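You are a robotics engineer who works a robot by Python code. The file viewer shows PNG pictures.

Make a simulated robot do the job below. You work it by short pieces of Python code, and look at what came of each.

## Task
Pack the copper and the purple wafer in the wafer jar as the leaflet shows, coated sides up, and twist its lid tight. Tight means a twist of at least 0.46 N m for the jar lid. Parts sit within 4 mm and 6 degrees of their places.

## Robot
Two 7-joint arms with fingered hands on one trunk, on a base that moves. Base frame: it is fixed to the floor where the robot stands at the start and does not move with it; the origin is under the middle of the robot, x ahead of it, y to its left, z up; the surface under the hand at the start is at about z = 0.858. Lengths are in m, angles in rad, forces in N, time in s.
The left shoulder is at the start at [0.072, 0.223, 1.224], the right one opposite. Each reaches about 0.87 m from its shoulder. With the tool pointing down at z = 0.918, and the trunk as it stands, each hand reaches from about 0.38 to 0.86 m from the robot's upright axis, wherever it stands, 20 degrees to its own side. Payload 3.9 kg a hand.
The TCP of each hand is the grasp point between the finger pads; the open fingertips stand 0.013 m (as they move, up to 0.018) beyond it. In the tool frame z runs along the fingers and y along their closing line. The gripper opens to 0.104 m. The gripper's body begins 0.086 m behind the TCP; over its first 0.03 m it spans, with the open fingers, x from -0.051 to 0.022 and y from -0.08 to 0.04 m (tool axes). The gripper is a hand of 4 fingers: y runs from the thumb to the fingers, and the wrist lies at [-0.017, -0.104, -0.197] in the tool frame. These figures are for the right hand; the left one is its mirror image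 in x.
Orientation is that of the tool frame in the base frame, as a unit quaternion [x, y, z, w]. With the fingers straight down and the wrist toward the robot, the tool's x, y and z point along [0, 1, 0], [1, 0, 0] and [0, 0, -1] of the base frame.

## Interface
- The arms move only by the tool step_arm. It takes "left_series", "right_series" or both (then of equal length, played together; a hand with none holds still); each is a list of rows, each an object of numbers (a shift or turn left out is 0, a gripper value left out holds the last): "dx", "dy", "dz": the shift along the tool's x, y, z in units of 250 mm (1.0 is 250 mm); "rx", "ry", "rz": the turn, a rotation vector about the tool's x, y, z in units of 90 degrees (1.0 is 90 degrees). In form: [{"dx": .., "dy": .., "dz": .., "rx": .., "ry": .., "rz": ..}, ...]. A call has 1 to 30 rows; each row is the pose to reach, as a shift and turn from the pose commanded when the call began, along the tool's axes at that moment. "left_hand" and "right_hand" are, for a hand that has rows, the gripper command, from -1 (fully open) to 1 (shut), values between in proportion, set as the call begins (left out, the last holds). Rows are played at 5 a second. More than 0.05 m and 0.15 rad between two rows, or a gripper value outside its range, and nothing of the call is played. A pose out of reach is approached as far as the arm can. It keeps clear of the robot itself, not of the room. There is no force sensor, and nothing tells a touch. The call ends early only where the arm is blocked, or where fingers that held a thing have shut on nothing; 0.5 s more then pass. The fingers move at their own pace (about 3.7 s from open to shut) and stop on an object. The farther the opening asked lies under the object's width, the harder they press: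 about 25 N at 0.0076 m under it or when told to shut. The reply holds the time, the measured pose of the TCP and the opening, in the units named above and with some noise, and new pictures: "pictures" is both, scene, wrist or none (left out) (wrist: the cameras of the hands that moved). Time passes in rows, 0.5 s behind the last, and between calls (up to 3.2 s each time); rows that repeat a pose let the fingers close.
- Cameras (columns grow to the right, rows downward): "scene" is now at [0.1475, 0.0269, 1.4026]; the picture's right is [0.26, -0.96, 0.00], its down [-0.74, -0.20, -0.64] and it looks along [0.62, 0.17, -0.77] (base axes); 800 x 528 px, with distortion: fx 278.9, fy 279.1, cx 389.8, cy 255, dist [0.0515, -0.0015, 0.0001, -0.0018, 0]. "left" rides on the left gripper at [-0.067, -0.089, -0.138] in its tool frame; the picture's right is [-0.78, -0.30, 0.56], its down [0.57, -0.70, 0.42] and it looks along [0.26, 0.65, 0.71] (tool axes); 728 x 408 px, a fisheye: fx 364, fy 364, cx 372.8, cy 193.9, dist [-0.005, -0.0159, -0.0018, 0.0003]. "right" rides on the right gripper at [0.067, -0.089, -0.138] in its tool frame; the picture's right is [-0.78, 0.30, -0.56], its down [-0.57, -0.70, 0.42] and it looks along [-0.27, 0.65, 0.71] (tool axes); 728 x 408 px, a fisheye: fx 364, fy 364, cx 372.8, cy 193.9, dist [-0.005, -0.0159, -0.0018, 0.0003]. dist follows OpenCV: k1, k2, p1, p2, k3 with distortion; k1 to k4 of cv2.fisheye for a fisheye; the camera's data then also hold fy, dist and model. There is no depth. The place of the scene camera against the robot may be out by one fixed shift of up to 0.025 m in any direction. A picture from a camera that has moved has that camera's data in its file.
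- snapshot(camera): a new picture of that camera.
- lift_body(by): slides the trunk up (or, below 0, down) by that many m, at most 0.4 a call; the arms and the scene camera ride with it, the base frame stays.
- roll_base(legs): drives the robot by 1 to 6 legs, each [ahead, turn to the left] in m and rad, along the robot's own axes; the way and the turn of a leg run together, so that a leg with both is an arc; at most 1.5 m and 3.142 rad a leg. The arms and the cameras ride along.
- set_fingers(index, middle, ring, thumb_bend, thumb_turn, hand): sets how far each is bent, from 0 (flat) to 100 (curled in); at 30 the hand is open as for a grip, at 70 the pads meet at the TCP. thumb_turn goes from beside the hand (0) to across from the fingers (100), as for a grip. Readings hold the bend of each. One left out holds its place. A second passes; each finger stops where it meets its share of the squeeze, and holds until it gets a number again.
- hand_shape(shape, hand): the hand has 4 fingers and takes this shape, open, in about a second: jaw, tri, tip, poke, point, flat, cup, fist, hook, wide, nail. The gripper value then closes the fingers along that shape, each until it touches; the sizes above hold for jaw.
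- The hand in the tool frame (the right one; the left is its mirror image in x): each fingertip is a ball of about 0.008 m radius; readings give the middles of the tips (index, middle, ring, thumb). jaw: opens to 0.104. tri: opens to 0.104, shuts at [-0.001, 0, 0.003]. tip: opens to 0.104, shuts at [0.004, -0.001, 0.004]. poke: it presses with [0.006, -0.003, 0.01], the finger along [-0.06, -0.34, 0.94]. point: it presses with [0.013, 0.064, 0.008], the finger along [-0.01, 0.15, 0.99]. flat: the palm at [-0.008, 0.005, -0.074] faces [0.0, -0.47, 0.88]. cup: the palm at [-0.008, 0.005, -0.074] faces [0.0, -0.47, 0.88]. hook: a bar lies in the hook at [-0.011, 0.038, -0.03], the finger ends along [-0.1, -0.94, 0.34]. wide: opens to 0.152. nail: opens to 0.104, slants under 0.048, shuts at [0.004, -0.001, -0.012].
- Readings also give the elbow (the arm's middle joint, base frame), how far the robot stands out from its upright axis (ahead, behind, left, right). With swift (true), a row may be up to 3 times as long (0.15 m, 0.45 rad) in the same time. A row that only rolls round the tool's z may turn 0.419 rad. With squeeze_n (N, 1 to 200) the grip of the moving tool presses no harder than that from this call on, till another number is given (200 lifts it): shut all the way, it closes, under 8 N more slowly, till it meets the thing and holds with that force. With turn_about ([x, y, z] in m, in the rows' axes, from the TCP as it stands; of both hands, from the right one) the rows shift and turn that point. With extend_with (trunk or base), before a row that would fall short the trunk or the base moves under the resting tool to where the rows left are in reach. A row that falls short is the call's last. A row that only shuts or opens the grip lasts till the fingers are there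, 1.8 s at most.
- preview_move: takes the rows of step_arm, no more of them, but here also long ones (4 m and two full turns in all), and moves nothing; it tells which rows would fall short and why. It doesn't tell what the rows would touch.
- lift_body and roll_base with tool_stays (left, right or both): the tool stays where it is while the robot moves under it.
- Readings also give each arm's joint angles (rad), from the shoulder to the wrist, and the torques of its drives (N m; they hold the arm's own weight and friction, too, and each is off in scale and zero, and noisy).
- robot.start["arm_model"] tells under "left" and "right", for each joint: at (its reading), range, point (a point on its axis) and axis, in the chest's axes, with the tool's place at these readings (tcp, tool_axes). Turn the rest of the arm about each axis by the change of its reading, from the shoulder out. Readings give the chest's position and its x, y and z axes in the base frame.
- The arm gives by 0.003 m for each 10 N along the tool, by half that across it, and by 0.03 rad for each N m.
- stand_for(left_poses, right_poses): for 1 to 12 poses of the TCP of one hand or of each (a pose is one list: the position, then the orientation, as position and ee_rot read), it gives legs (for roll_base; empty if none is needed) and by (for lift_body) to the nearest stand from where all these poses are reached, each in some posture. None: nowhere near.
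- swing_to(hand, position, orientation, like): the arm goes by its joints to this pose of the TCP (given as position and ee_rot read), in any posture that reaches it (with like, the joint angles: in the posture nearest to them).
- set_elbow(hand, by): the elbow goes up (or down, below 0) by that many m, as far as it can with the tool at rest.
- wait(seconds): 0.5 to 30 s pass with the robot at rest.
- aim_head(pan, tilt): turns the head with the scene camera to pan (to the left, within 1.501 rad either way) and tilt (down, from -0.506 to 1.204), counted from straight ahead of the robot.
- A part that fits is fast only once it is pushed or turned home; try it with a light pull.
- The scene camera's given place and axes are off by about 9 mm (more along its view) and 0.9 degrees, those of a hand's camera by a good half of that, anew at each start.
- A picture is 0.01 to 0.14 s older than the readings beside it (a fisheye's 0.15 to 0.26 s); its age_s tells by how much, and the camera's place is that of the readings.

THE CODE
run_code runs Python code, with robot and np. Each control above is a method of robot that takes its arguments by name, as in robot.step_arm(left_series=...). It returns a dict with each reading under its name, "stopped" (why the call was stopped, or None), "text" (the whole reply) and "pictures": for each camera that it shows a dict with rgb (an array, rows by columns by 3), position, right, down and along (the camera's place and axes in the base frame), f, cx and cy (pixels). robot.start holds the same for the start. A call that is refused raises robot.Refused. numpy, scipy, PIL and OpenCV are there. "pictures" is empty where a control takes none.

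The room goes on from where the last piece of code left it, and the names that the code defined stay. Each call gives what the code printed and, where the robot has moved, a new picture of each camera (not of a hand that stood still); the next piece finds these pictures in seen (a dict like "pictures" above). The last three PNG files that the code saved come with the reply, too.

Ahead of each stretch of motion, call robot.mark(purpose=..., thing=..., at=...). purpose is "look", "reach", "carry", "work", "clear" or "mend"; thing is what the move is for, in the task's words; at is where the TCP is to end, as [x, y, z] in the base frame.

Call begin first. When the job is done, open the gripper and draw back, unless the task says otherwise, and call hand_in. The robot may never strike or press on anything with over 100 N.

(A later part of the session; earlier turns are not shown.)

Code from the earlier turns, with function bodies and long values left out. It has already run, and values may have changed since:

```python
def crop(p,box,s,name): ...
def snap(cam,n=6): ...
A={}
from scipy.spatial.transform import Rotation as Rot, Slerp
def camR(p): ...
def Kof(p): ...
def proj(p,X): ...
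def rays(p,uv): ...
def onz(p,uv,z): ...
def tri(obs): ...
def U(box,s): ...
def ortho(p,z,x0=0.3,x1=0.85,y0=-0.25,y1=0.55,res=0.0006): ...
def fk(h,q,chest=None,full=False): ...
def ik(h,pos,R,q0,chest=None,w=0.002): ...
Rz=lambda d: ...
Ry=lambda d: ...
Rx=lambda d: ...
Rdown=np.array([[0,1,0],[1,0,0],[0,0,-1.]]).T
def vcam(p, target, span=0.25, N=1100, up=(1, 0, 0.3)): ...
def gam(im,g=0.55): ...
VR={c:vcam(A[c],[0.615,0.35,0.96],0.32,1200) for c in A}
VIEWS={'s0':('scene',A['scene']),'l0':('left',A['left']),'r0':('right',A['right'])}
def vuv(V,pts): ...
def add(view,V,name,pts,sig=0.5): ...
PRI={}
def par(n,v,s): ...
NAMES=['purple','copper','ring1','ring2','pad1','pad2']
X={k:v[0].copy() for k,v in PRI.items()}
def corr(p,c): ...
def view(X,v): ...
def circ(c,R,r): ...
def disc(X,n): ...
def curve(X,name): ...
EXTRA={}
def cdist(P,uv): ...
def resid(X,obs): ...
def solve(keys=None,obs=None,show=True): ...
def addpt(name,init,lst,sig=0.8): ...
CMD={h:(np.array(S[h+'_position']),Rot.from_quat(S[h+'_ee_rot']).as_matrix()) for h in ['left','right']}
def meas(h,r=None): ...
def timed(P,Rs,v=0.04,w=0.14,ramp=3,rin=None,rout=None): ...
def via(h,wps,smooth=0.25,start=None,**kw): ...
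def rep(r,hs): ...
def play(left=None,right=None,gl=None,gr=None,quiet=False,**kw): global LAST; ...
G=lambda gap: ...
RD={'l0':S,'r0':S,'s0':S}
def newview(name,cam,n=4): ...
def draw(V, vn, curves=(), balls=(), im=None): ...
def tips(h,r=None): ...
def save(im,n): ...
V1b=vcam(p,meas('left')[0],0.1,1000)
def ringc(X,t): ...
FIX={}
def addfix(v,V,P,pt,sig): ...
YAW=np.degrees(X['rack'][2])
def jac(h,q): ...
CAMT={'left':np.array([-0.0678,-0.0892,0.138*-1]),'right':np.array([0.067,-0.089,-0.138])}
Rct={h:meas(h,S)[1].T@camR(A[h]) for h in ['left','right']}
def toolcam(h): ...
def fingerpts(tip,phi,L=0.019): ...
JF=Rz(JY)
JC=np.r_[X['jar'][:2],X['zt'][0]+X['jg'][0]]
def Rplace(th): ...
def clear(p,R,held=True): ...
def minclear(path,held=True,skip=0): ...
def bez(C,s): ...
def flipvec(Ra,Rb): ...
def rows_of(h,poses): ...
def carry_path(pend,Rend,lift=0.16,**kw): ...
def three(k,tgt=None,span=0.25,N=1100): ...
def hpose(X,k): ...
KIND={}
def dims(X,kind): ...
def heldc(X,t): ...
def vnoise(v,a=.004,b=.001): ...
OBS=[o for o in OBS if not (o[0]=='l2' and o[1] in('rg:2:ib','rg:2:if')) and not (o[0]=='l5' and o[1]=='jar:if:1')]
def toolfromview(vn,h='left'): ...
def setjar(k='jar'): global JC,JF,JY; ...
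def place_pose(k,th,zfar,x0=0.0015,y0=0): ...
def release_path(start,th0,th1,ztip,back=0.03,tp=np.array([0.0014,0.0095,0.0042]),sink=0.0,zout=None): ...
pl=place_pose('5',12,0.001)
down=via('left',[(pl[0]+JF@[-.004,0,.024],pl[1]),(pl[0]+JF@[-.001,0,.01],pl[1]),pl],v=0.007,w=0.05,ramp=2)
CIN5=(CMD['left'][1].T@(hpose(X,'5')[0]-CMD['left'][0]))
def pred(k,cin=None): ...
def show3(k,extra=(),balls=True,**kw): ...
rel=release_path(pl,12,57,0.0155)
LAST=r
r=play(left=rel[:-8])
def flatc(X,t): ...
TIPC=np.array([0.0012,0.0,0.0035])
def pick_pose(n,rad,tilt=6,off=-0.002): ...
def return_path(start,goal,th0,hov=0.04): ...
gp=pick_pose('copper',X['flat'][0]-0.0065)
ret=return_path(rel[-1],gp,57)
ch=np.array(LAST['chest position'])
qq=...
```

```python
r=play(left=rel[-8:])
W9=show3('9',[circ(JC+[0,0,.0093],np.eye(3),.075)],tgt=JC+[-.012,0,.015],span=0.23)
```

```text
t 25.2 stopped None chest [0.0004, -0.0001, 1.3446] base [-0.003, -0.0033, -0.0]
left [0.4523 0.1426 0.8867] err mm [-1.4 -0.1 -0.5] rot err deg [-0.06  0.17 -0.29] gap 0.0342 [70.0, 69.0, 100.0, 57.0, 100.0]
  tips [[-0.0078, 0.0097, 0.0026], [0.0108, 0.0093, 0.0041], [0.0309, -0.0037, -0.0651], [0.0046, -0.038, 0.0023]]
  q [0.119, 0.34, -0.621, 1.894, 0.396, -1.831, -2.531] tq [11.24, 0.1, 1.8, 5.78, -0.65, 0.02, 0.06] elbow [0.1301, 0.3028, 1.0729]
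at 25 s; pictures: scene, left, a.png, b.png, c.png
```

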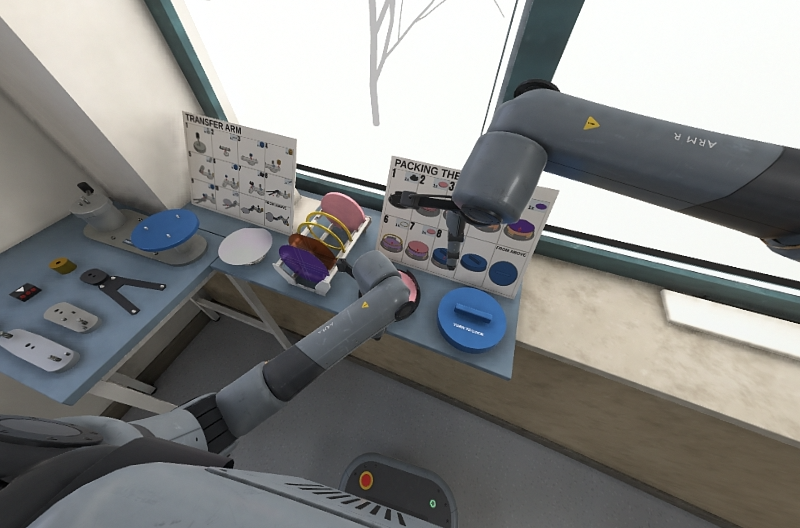

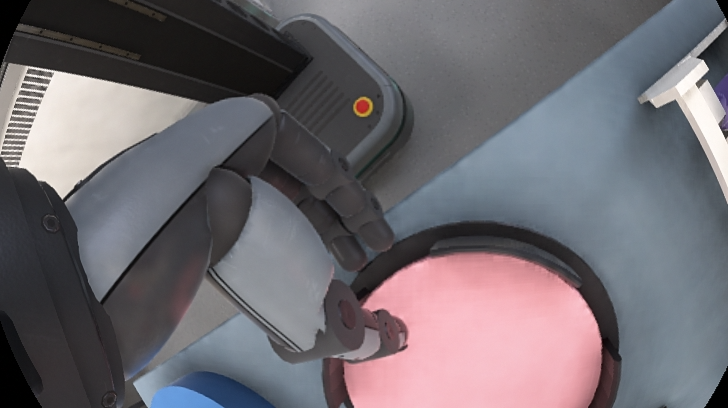

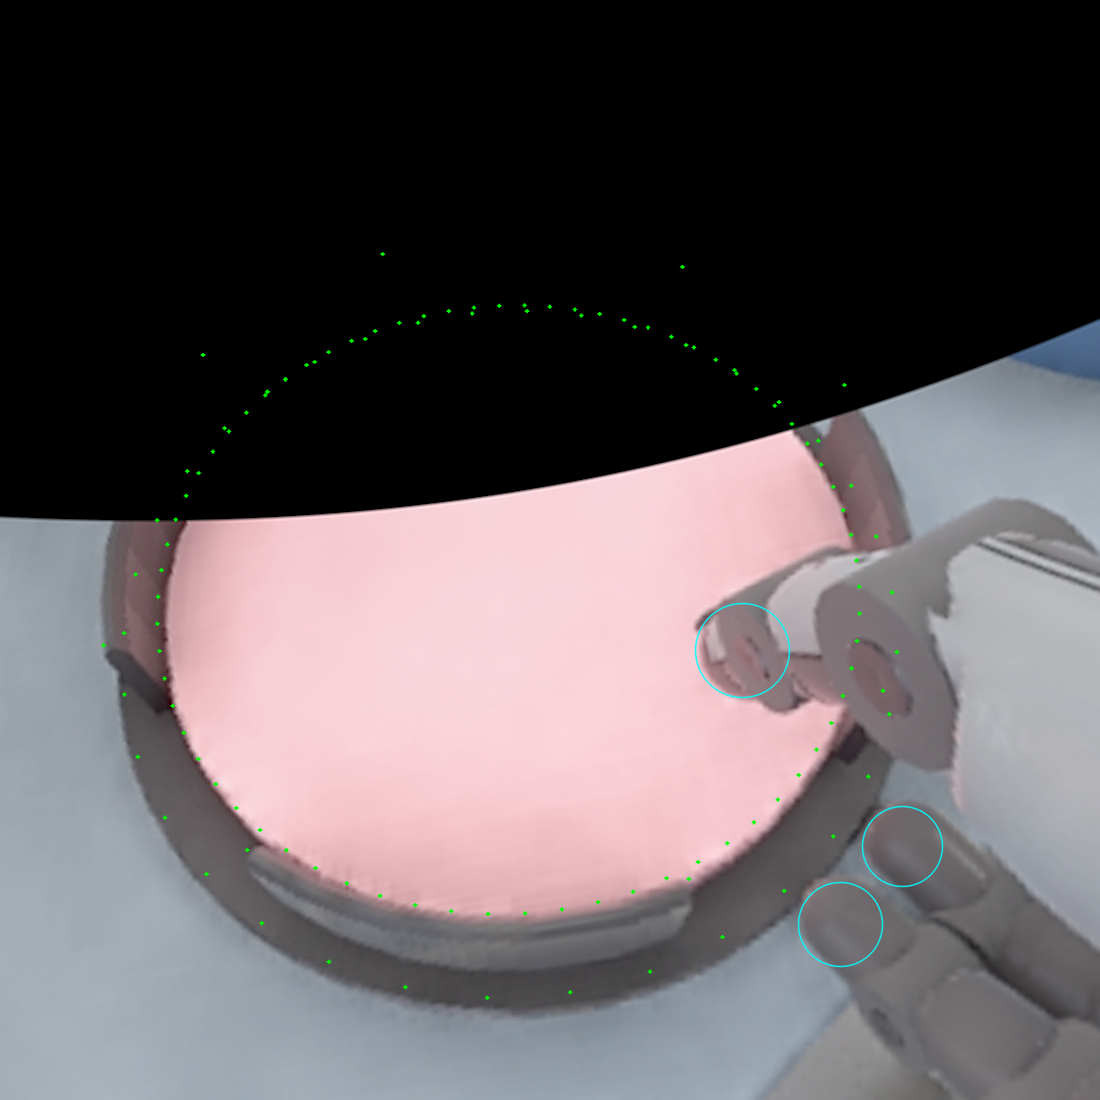

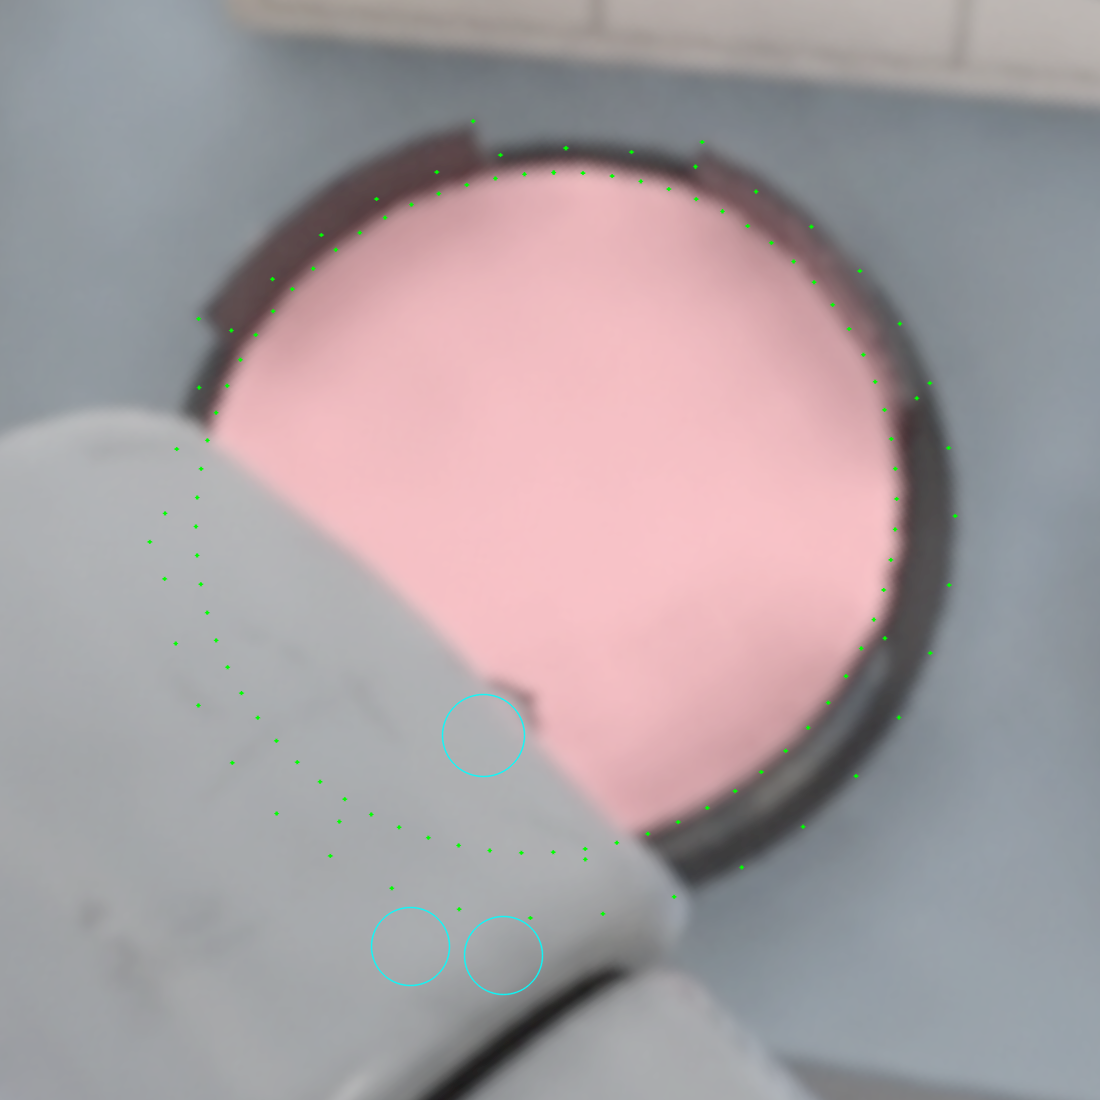

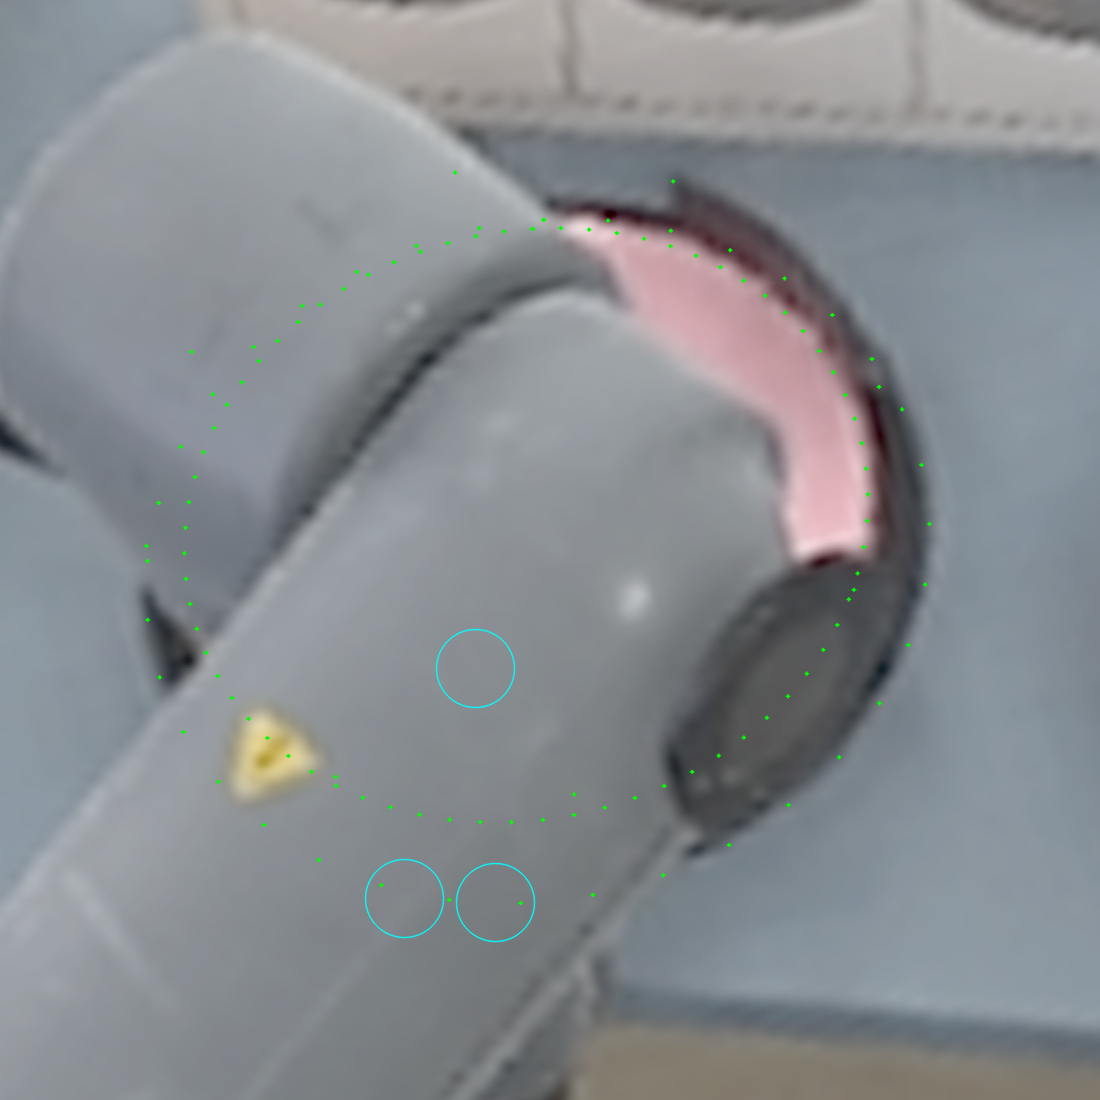

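```python
gp=pick_pose('copper',X['flat'][0]-0.0065+0.002)
ret=return_path(CMD['left'],gp,57,hov=0.035)+[(gp[0]+[0,0,.024],gp[1]),(gp[0]+[0,0,.019],gp[1])]
robot.mark(purpose='reach',thing='copper wafer',at=list(map(float,gp[0])))
r=play(left=ret,gl=G(0.0125))
def ctips(h='left'): return (np.array(LAST[h+'_fingertips'])@CMD[h][1].T+CMD[h][0])[[0,1,3]]
def showpick(k,curves,tgt,span=0.2):
    W={}
    for c,n in zip(['left','right','scene'],'abc'):
        p=newview(c[0]+k,c);W[c[0]]=vcam(p,tgt,span,1100 if c=='left' else 800)
        save(draw(W[c[0]],c[0]+k,[curve(X,e)[::2] if isinstance(e,str) else e for e in curves],ctips(),gam(W[c[0]]['rgb'],.7)),n)
    return W
W10=showpick('10',['copper','flat:copper','rg:1:of','rg:2:of','pad2:f'],gp[0]+[.01,-.01,-.02])
```

```text
t 30.8 stopped None chest [0.0005, -0.0001, 1.3446] base [-0.003, -0.0033, -0.0]
left [0.5642 0.3557 1.0305] err mm [ 0.5  0.1 -1. ] rot err deg [-0.09 -0.01 -0.31] gap 0.0122 [66.0, 65.0, 95.0, 65.0, 100.0]
  tips [[-0.0079, 0.0134, 0.0041], [0.011, 0.0139, 0.0049], [0.0298, -0.0065, -0.054], [0.0002, -0.0151, 0.0029]]
  q [0.14, 0.206, 0.234, 1.957, 0.372, -1.395, -0.211] tq [12.14, 4.24, 0.52, 6.12, -0.39, 0.77, 0.07] elbow [0.1412, 0.2879, 1.0705]
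at 31 s; pictures: scene, left, a.png, b.png, c.png
```

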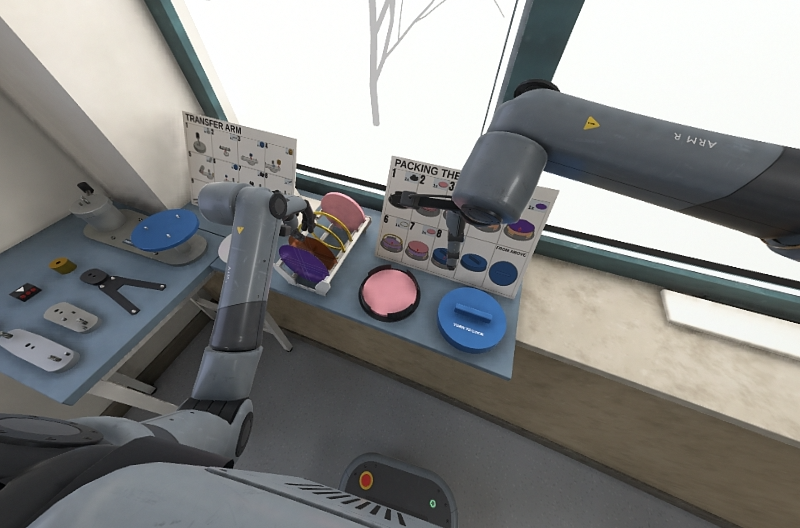

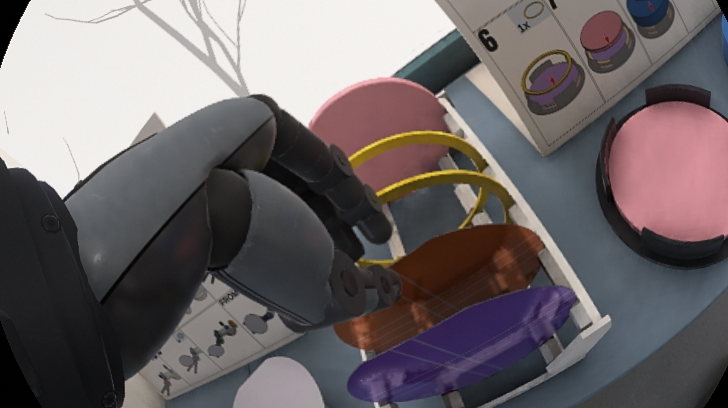

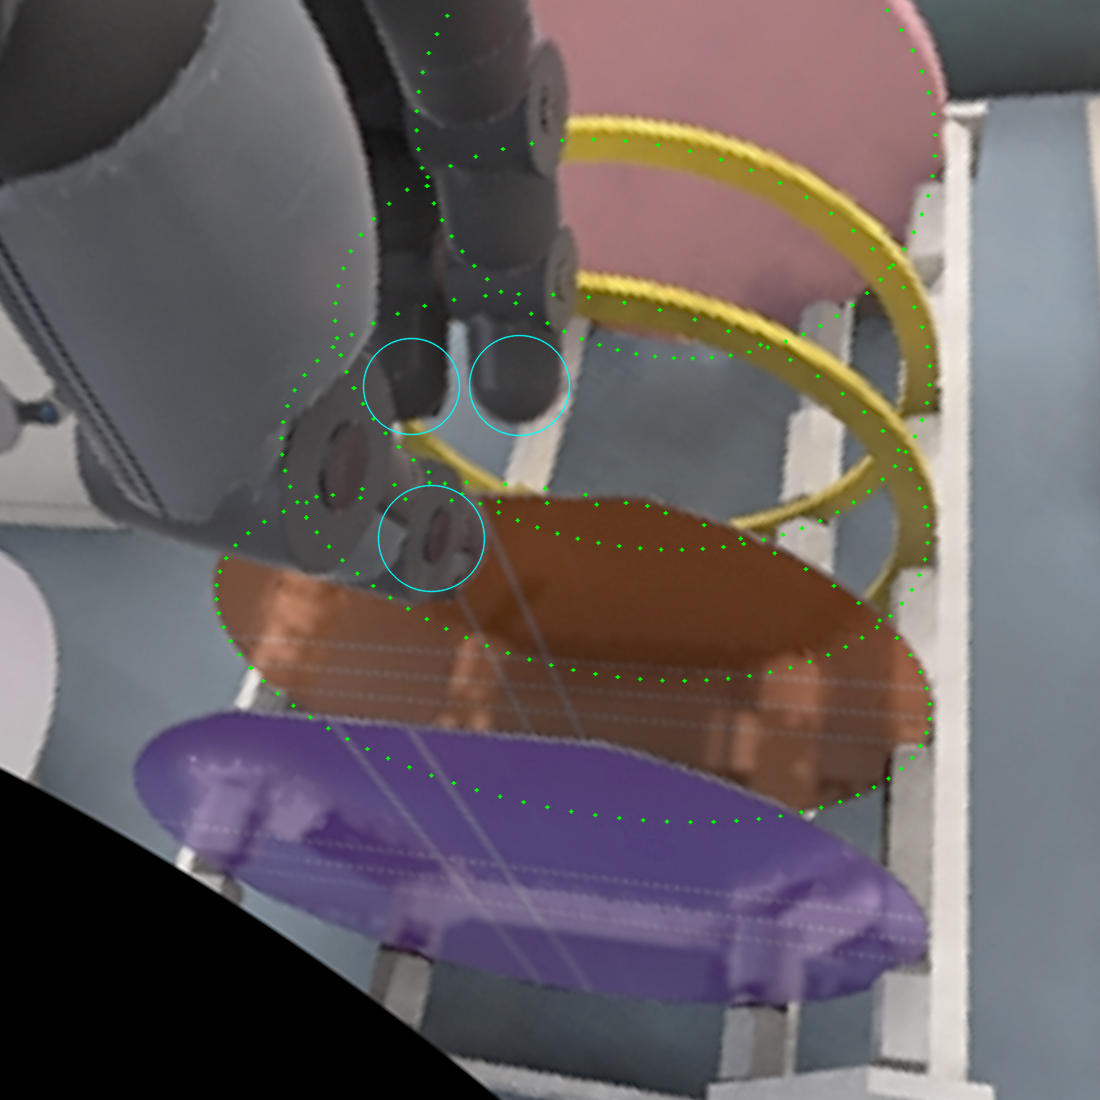

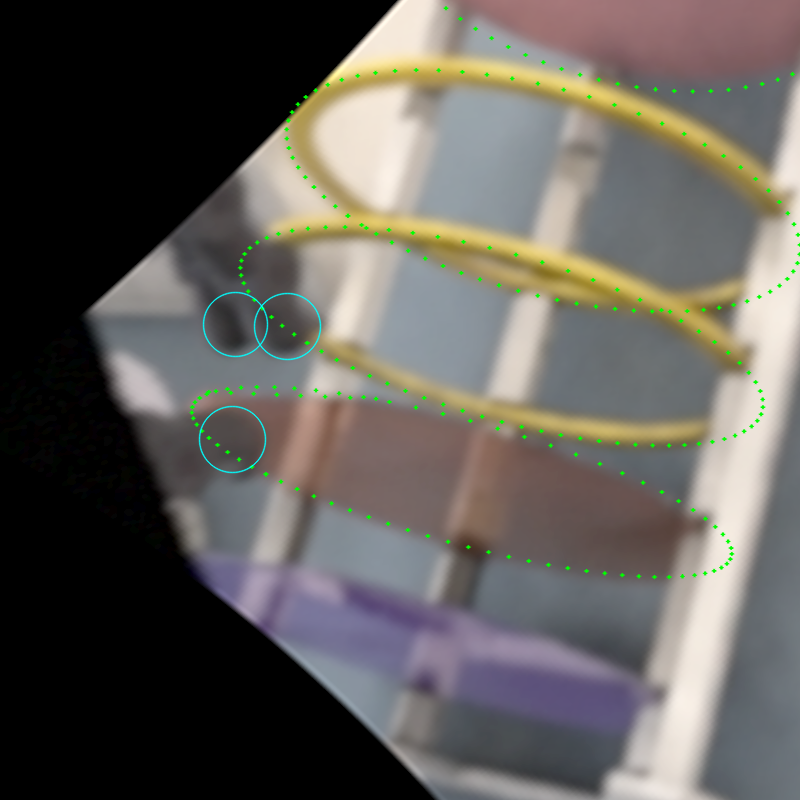

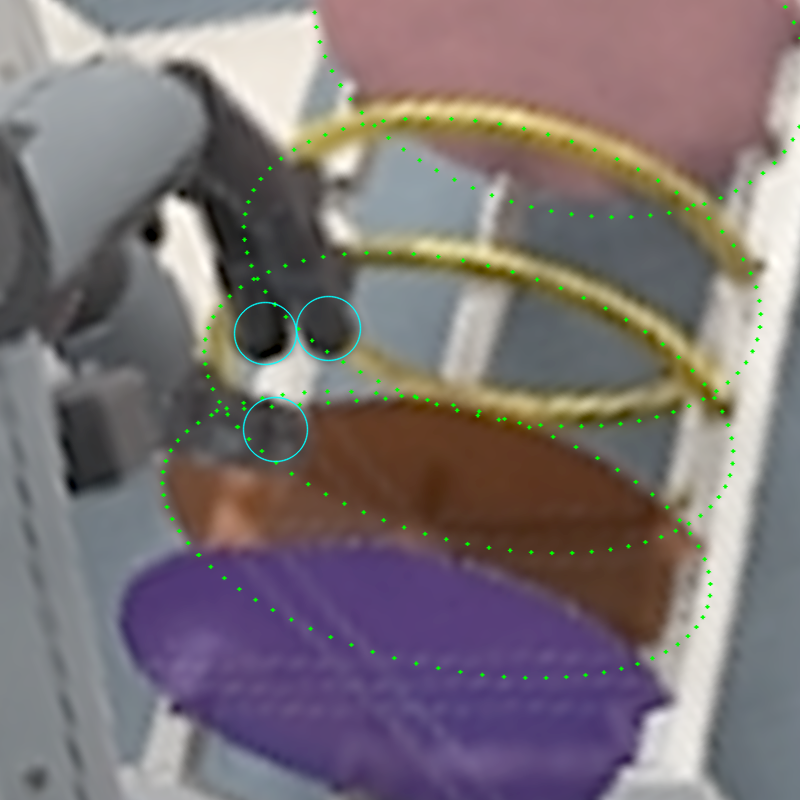

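```python
def blend(vn,h='left'):
    raw=VIEWS[vn][1];Rr=camR(raw)@Rct[h].T;pr=raw['position']-Rr@CAMT[h];pm,Rm=meas(h);pc,Rc=CMD[h]
    p=.6*pc+.2*pm+.2*pr;R=Rot.from_matrix([Rc,Rm,Rr]).mean([.4,.3,.3]).as_matrix()
    cp=p+R@CAMT[h];cR=R@Rct[h];R0=camR(raw)
    d=np.r_[Rot.from_matrix(R0.T@cR).as_rotvec(),R0.T@(cp-raw['position'])]
    par('v_'+vn,d,[.003]*3+[.0006]*3);X['v_'+vn]=d.copy()
blend('l10')
V=W10['l']
add('l10',V,'flat:copper',[(500,493),(560,495),(620,498)])
add('l10',V,'copper',[(700,514),(780,554),(850,600),(910,660),(933,715),(860,795),(212,590),(240,662),(290,703)])
add('l10',V,'flat:purple',[(260,712),(420,727),(580,742)])
add('l10',V,'purple',[(180,723),(134,772),(165,830),(300,917),(480,968),(600,991),(700,1001),(840,996),(930,935),(880,865),(780,807),(680,765)])
add('l10',V,'rg:1:ob',[(600,275),(700,290),(800,337),(880,402),(935,520)]);add('l10',V,'rg:1:if',[(600,317),(700,337),(790,380),(860,440),(895,520)])
add('l10',V,'rg:2:ob',[(600,116),(700,124),(800,165),(880,230),(937,360)]);add('l10',V,'rg:2:if',[(600,159),(700,169),(790,207),(860,268),(903,370)])
add('l10',V,'pad2:f',[(640,337),(700,339),(780,327)],.8)
tp=np.array(LAST['left_fingertips'])
TF={}
def addtip(vn,V,P,pt,sig=1.5):
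    # fingertips seen by the hand's own camera: tie the mount, in the tool frame
    p=dict(A['left']);p['position']=CAMT['left'];p['right'],p['down'],p['along']=Rct['left'].T;VIEWS['tool']=('left',p)
    k=str(len(FIX));FIX[k]=np.array(P);OBS.append(('tool','fix:'+k,vuv(V,[pt]),sig))
OBS=[o for o in OBS if not(o[1].startswith('fix') and o[0][0]=='l')]
addtip('l10',V,tp[0],(516,378));addtip('l10',V,tp[1],(407,378))
t9=np.array(RD['l9']['left_fingertips']);addtip('l9',W9['l'],t9[0],(840,918));addtip('l9',W9['l'],t9[1],(906,840))
t1=np.array(RD['l1']['left_fingertips']);addtip('l1',V1b,t1[0],(675,322));addtip('l1',V1b,t1[1],(497,326))
solve()
for n in NAMES: print(n,disc(X,n)[0],disc(X,n)[0]+0.0693*disc(X,n)[1][:,1])
p,R=toolfromview('l10');print((p-CMD['left'][0])*1e3)
c,Rd=disc(X,'copper');print('flat mid in tool',R.T@(c+X['flat'][0]*Rd[:,1]-p))
```

```text
cam_left [-0.0108  0.0033  0.0002 -0.0013  0.0019  0.0013] +- [0.0031 0.0032 0.0034 0.0007 0.0007 0.0015]
cam_right [-0.003  -0.0024 -0.0016  0.0019  0.0019  0.0043] +- [0.0032 0.0034 0.0033 0.0014 0.0017 0.0017]
cam_scene [-0.0048  0.0077  0.0138  0.0024 -0.0036 -0.0186] +- [0.0037 0.0048 0.0031 0.0033 0.0027 0.0022]
zt [0.8578] +- [0.0013]
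jar [ 0.5439  0.1309 -0.1247] +- [0.0013 0.0008 0.0039]
jg [0.0045 0.0872 0.0777 0.08   0.032  0.4694] +- [0.0007 0.0003 0.0004 0.0004 0.0007 0.0028]
rack [ 0.524   0.3619 -0.1238  0.0444] +- [0.0018 0.0007 0.0039 0.0005]
purple [ 0.0005 -0.0002  0.0001  0.0106 -0.0034] +- [0.0015 0.0003 0.0003 0.0032 0.0035]
copper [-0.0008  0.0001 -0.0001 -0.0054 -0.0066] +- [0.0011 0.0003 0.0003 0.0048 0.0041]
ring1 [-0.0001 -0.      0.0004 -0.0017 -0.01  ] +- [0.0009 0.0003 0.0003 0.0056 0.005 ]
ring2 [ 0.0001 -0.0001  0.0002 -0.0073  0.0021] +- [0.0009 0.0003 0.0003 0.0036 0.0039]
pad1 [ 0.0007  0.0001 -0.0005  0.012  -0.0064] +- [0.0011 0.0003 0.0004 0.0038 0.0043]
pad2 [-0.0004  0.0001 -0.      0.0195  0.0013] +- [0.0015 0.0003 0.0004 0.0069 0.0062]
zc [0.9435] +- [0.0012]
Rw [0.075] +- [0.0002]
Rr [0.0713] +- [0.0003]
Rp [0.0747] +- [0.0002]
tp [0.0092] +- [0.0001]
edge [ 0.4416 -0.1165] +- [0.0014 0.0067]
rg [0.0746 0.0677 0.0041] +- [0.0003 0.0004 0.0002]
h5 [ 0.5372  0.1322  0.9278  0.1731 -0.0006] +- [0.0013 0.0008 0.0013 0.0044 0.0054]
flat [0.0699] +- [0.0004]
rms 0.8087899371273606
  bad l5 jar:of:1 [-1.5 -2.4]
purple [0.5245 0.3616 0.9435] [0.5252 0.3615 1.0128]
copper [0.5673 0.3566 0.9434] [0.567  0.3567 1.0127]
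ring1 [0.612  0.3509 0.9438] [0.6119 0.3509 1.0131]
ring2 [0.6562 0.3453 0.9436] [0.6557 0.3454 1.0129]
pad1 [0.701  0.34   0.9429] [0.7018 0.3399 1.0122]
pad2 [0.7439 0.3346 0.9435] [0.7452 0.3345 1.0127]
[ 0.2986  0.3541 -0.6678]
flat mid in tool [0.001  0.001  0.0177]
at 31 s; pictures: none, as the robot has not moved
```

```python
def grasp(dz,dx1,dx2,sq,dy=0):
    p,R=CMD['left'];F=Rz(YAW);a=p+F@[dx1,dy,-dz]
    r=play(left=via('left',[(a,R)],v=0.007,ramp=1.5))
    if abs(meas('left')[0][2]-a[2])>0.003: raise RuntimeError('high')
    b=a+F@[dx2,0,0]
    return play(left=[((a+b)/2,R),(b,R),(b,R),(b,R)],gl=1,squeeze_n=sq)
r=grasp(0.0197,0.0005,0.0025,12)
W11=showpick('11',['copper','flat:copper','rg:1:of','rg:2:of','purple'],gp[0]+[.01,-.01,-.02])
```

```text
t 31.9 stopped None chest [0.0004, 0.0003, 1.3439] base [-0.003, -0.0033, -0.0]
left [0.5622 0.3555 1.0116] err mm [-2.  -0.1 -0.2] rot err deg [-0.09 -0.01 -0.31] gap 0.0122 [66.0, 65.0, 95.0, 65.0, 100.0]
  tips [[-0.0079, 0.0134, 0.0041], [0.011, 0.0139, 0.0049], [0.0298, -0.0065, -0.054], [0.0002, -0.0151, 0.0029]]
  q [0.098, 0.255, 0.19, 1.932, 0.401, -1.323, -0.178] tq [11.74, 4.33, 0.88, 6.28, -0.43, 0.76, 0.11] elbow [0.1287, 0.3007, 1.0699]
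t 33.2 stopped None chest [0.0006, 0.0005, 1.3439] base [-0.003, -0.0033, -0.0]
left [0.567  0.3548 1.0123] err mm [ 0.3 -0.5  0.5] rot err deg [-0.08 -0.01 -0.47] gap 0.0 [70.0, 70.0, 97.0, 70.0, 100.0]
  tips [[-0.0069, 0.0055, 0.0041], [0.0114, 0.0059, 0.0031], [0.0307, -0.0075, -0.057], [-0.0001, -0.0058, 0.0018]]
  q [0.105, 0.255, 0.188, 1.923, 0.4, -1.319, -0.176] tq [12.88, 5.09, 1.4, 6.14, -0.42, 0.74, 0.11] elbow [0.1306, 0.3008, 1.0702]
at 33 s; pictures: scene, left, a.png, b.png, c.png
```

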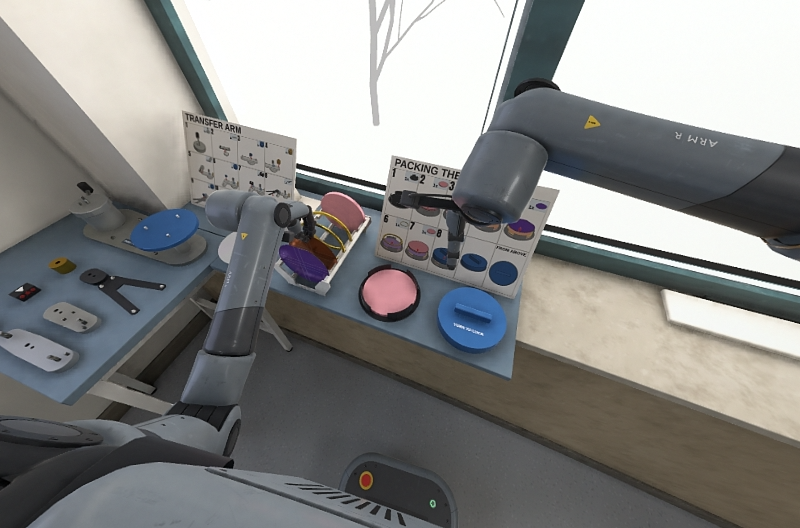

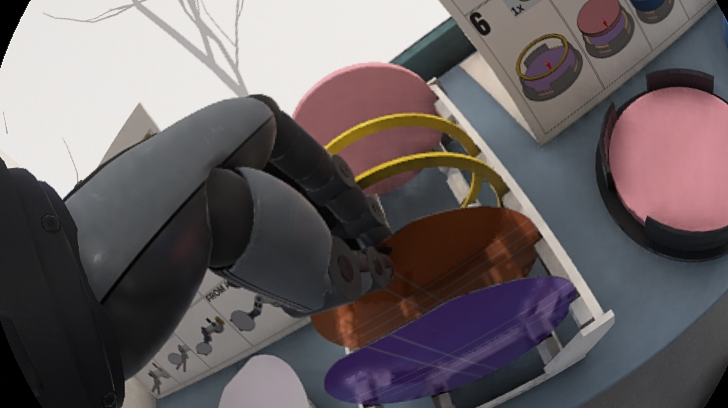

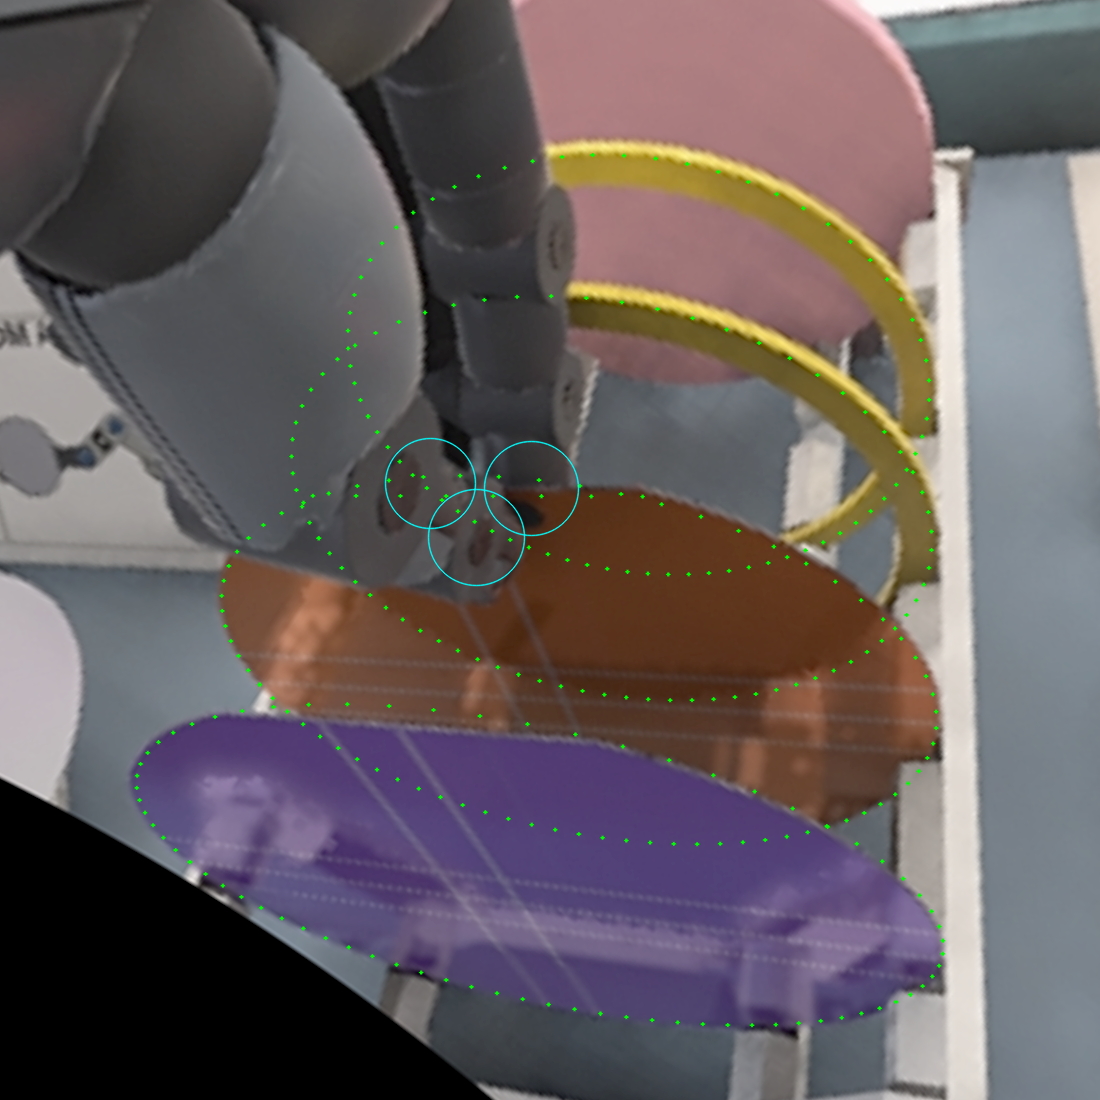

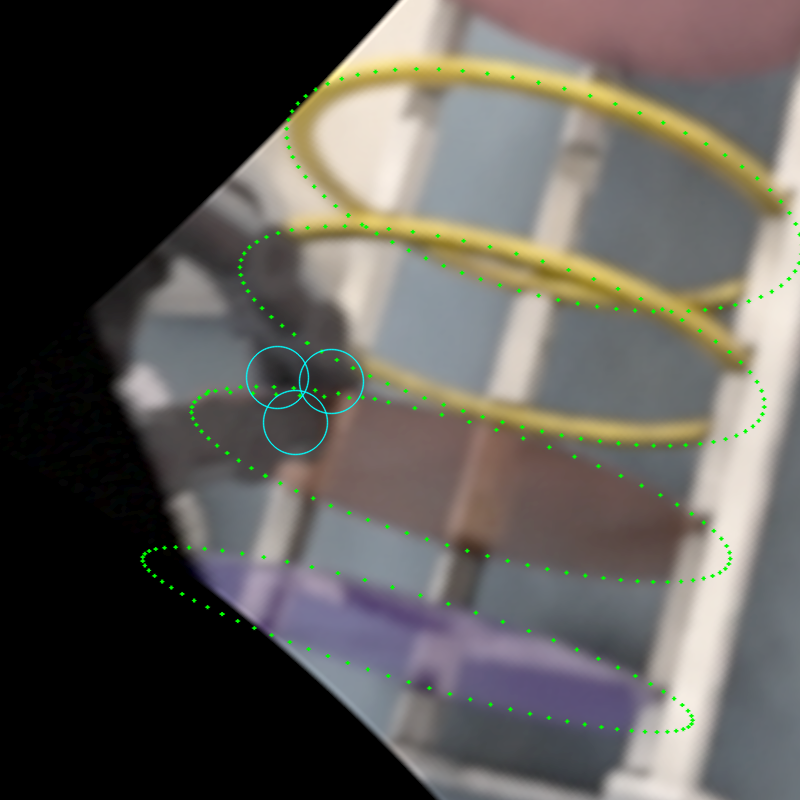

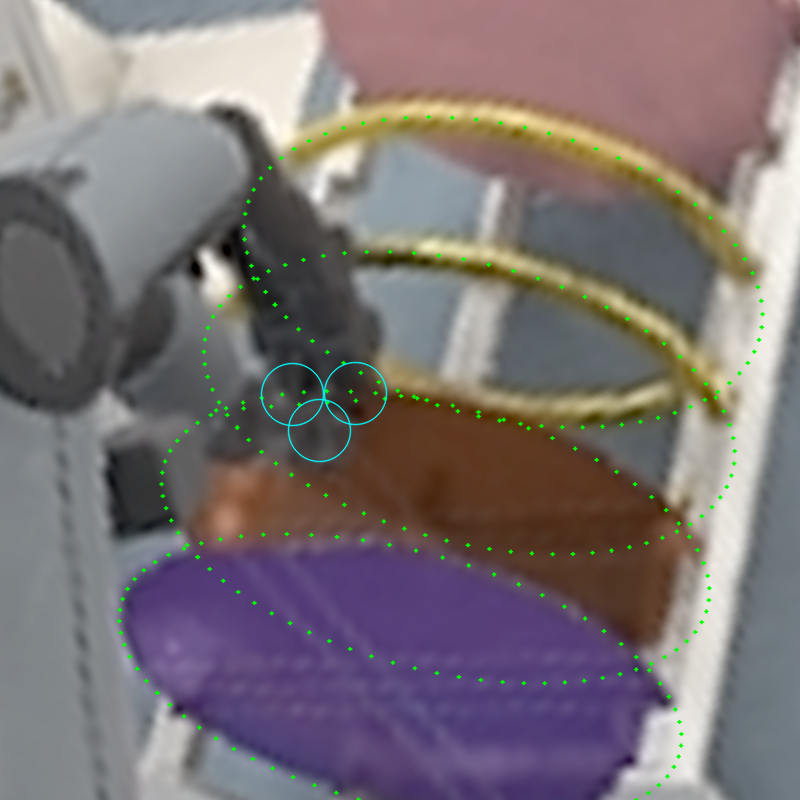

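```python
setjar()
HOV=JC+JF@[-0.074,0,0.072]
P,Rs=carry_path(HOV,Rplace(13),lift=0.162)
pa=timed(P[:30],Rs[:30],v=0.022,rin=4,rout=1.5);pb=timed(P[29:],Rs[29:],v=0.04,w=0.135,ramp=2.5)
print(len(pa),len(pb),minclear(pb,skip=2))
robot.mark(purpose='carry',thing='copper wafer',at=list(map(float,JC+JF@[-0.068,0,0.04])))
r=play(left=pa)
```

```text
10 26 {'rack': (np.float64(0.041), 22), 'discs': (np.float64(0.012), 15), 'leaf': (np.float64(0.046), 25), 'leaf2': (np.float64(0.165), 4), 'right': (np.float64(0.081), 17), 'jar': (np.float64(0.006), 25)}
t 35.6 stopped None chest [0.0007, 0.0003, 1.3439] base [-0.003, -0.0033, -0.0]
left [0.5652 0.3546 1.1742] err mm [-1.5 -0.7  0.4] rot err deg [-0.02 -0.09 -0.3 ] gap 0.0 [70.0, 71.0, 100.0, 70.0, 100.0]
  tips [[-0.0074, 0.0074, 0.0037], [0.0114, 0.0059, 0.0031], [0.0302, -0.0045, -0.0632], [-0.0001, -0.0058, 0.0018]]
  q [0.36, 0.398, 0.264, 2.072, 0.501, -1.723, -0.026] tq [14.97, 6.3, 1.49, 4.55, -0.28, 0.73, 0.11] elbow [0.204, 0.3337, 1.1076]
at 36 s; pictures: scene, left
```

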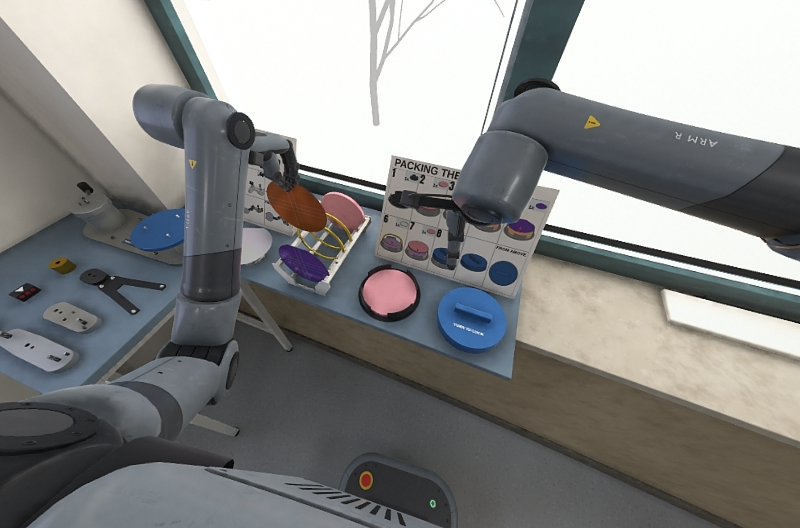

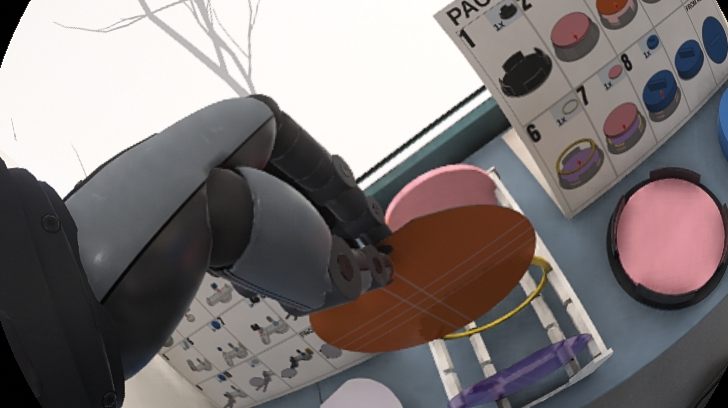

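```python
newview('l12','left');newview('s12','scene');blend('l12')
r=play(left=pb)
def guess(k,kind,tilt,zc):
    p,R=CMD['left'];KIND[k]=kind;d=np.array([0,-np.sin(np.radians(tilt)),np.cos(np.radians(tilt))])
    th=np.arcsin(-(R@d)[2]);par('h'+k,np.r_[p+R@(d*zc+[.001,0,0]),th,0],[.01,.01,.01,.1,.1]);X['h'+k]=PRI['h'+k][0].copy()
guess('13','wafer',4,0.0685)
W13=show3('13',[curve(X,'h:13:t')]);blend('l13')
```

```text
t 41.2 stopped None chest [0.0006, -0.0009, 1.3444] base [-0.003, -0.0033, -0.0]
left [0.4706 0.1406 0.9349] err mm [0.1 0.5 0.6] rot err deg [ 0.09 -0.11 -0.14] gap 0.0 [70.0, 70.0, 100.0, 70.0, 100.0]
  tips [[-0.0074, 0.0074, 0.0037], [0.0119, 0.0064, 0.004], [0.0302, -0.0045, -0.0632], [-0.0001, -0.0058, 0.0018]]
  q [0.099, 0.881, -1.093, 2.121, -0.22, -1.065, -1.854] tq [7.64, 3.48, 2.99, 5.42, -1.0, 0.25, 0.05] elbow [0.1123, 0.4288, 1.142]
at 41 s; pictures: scene, left, a.png, b.png, c.png
```

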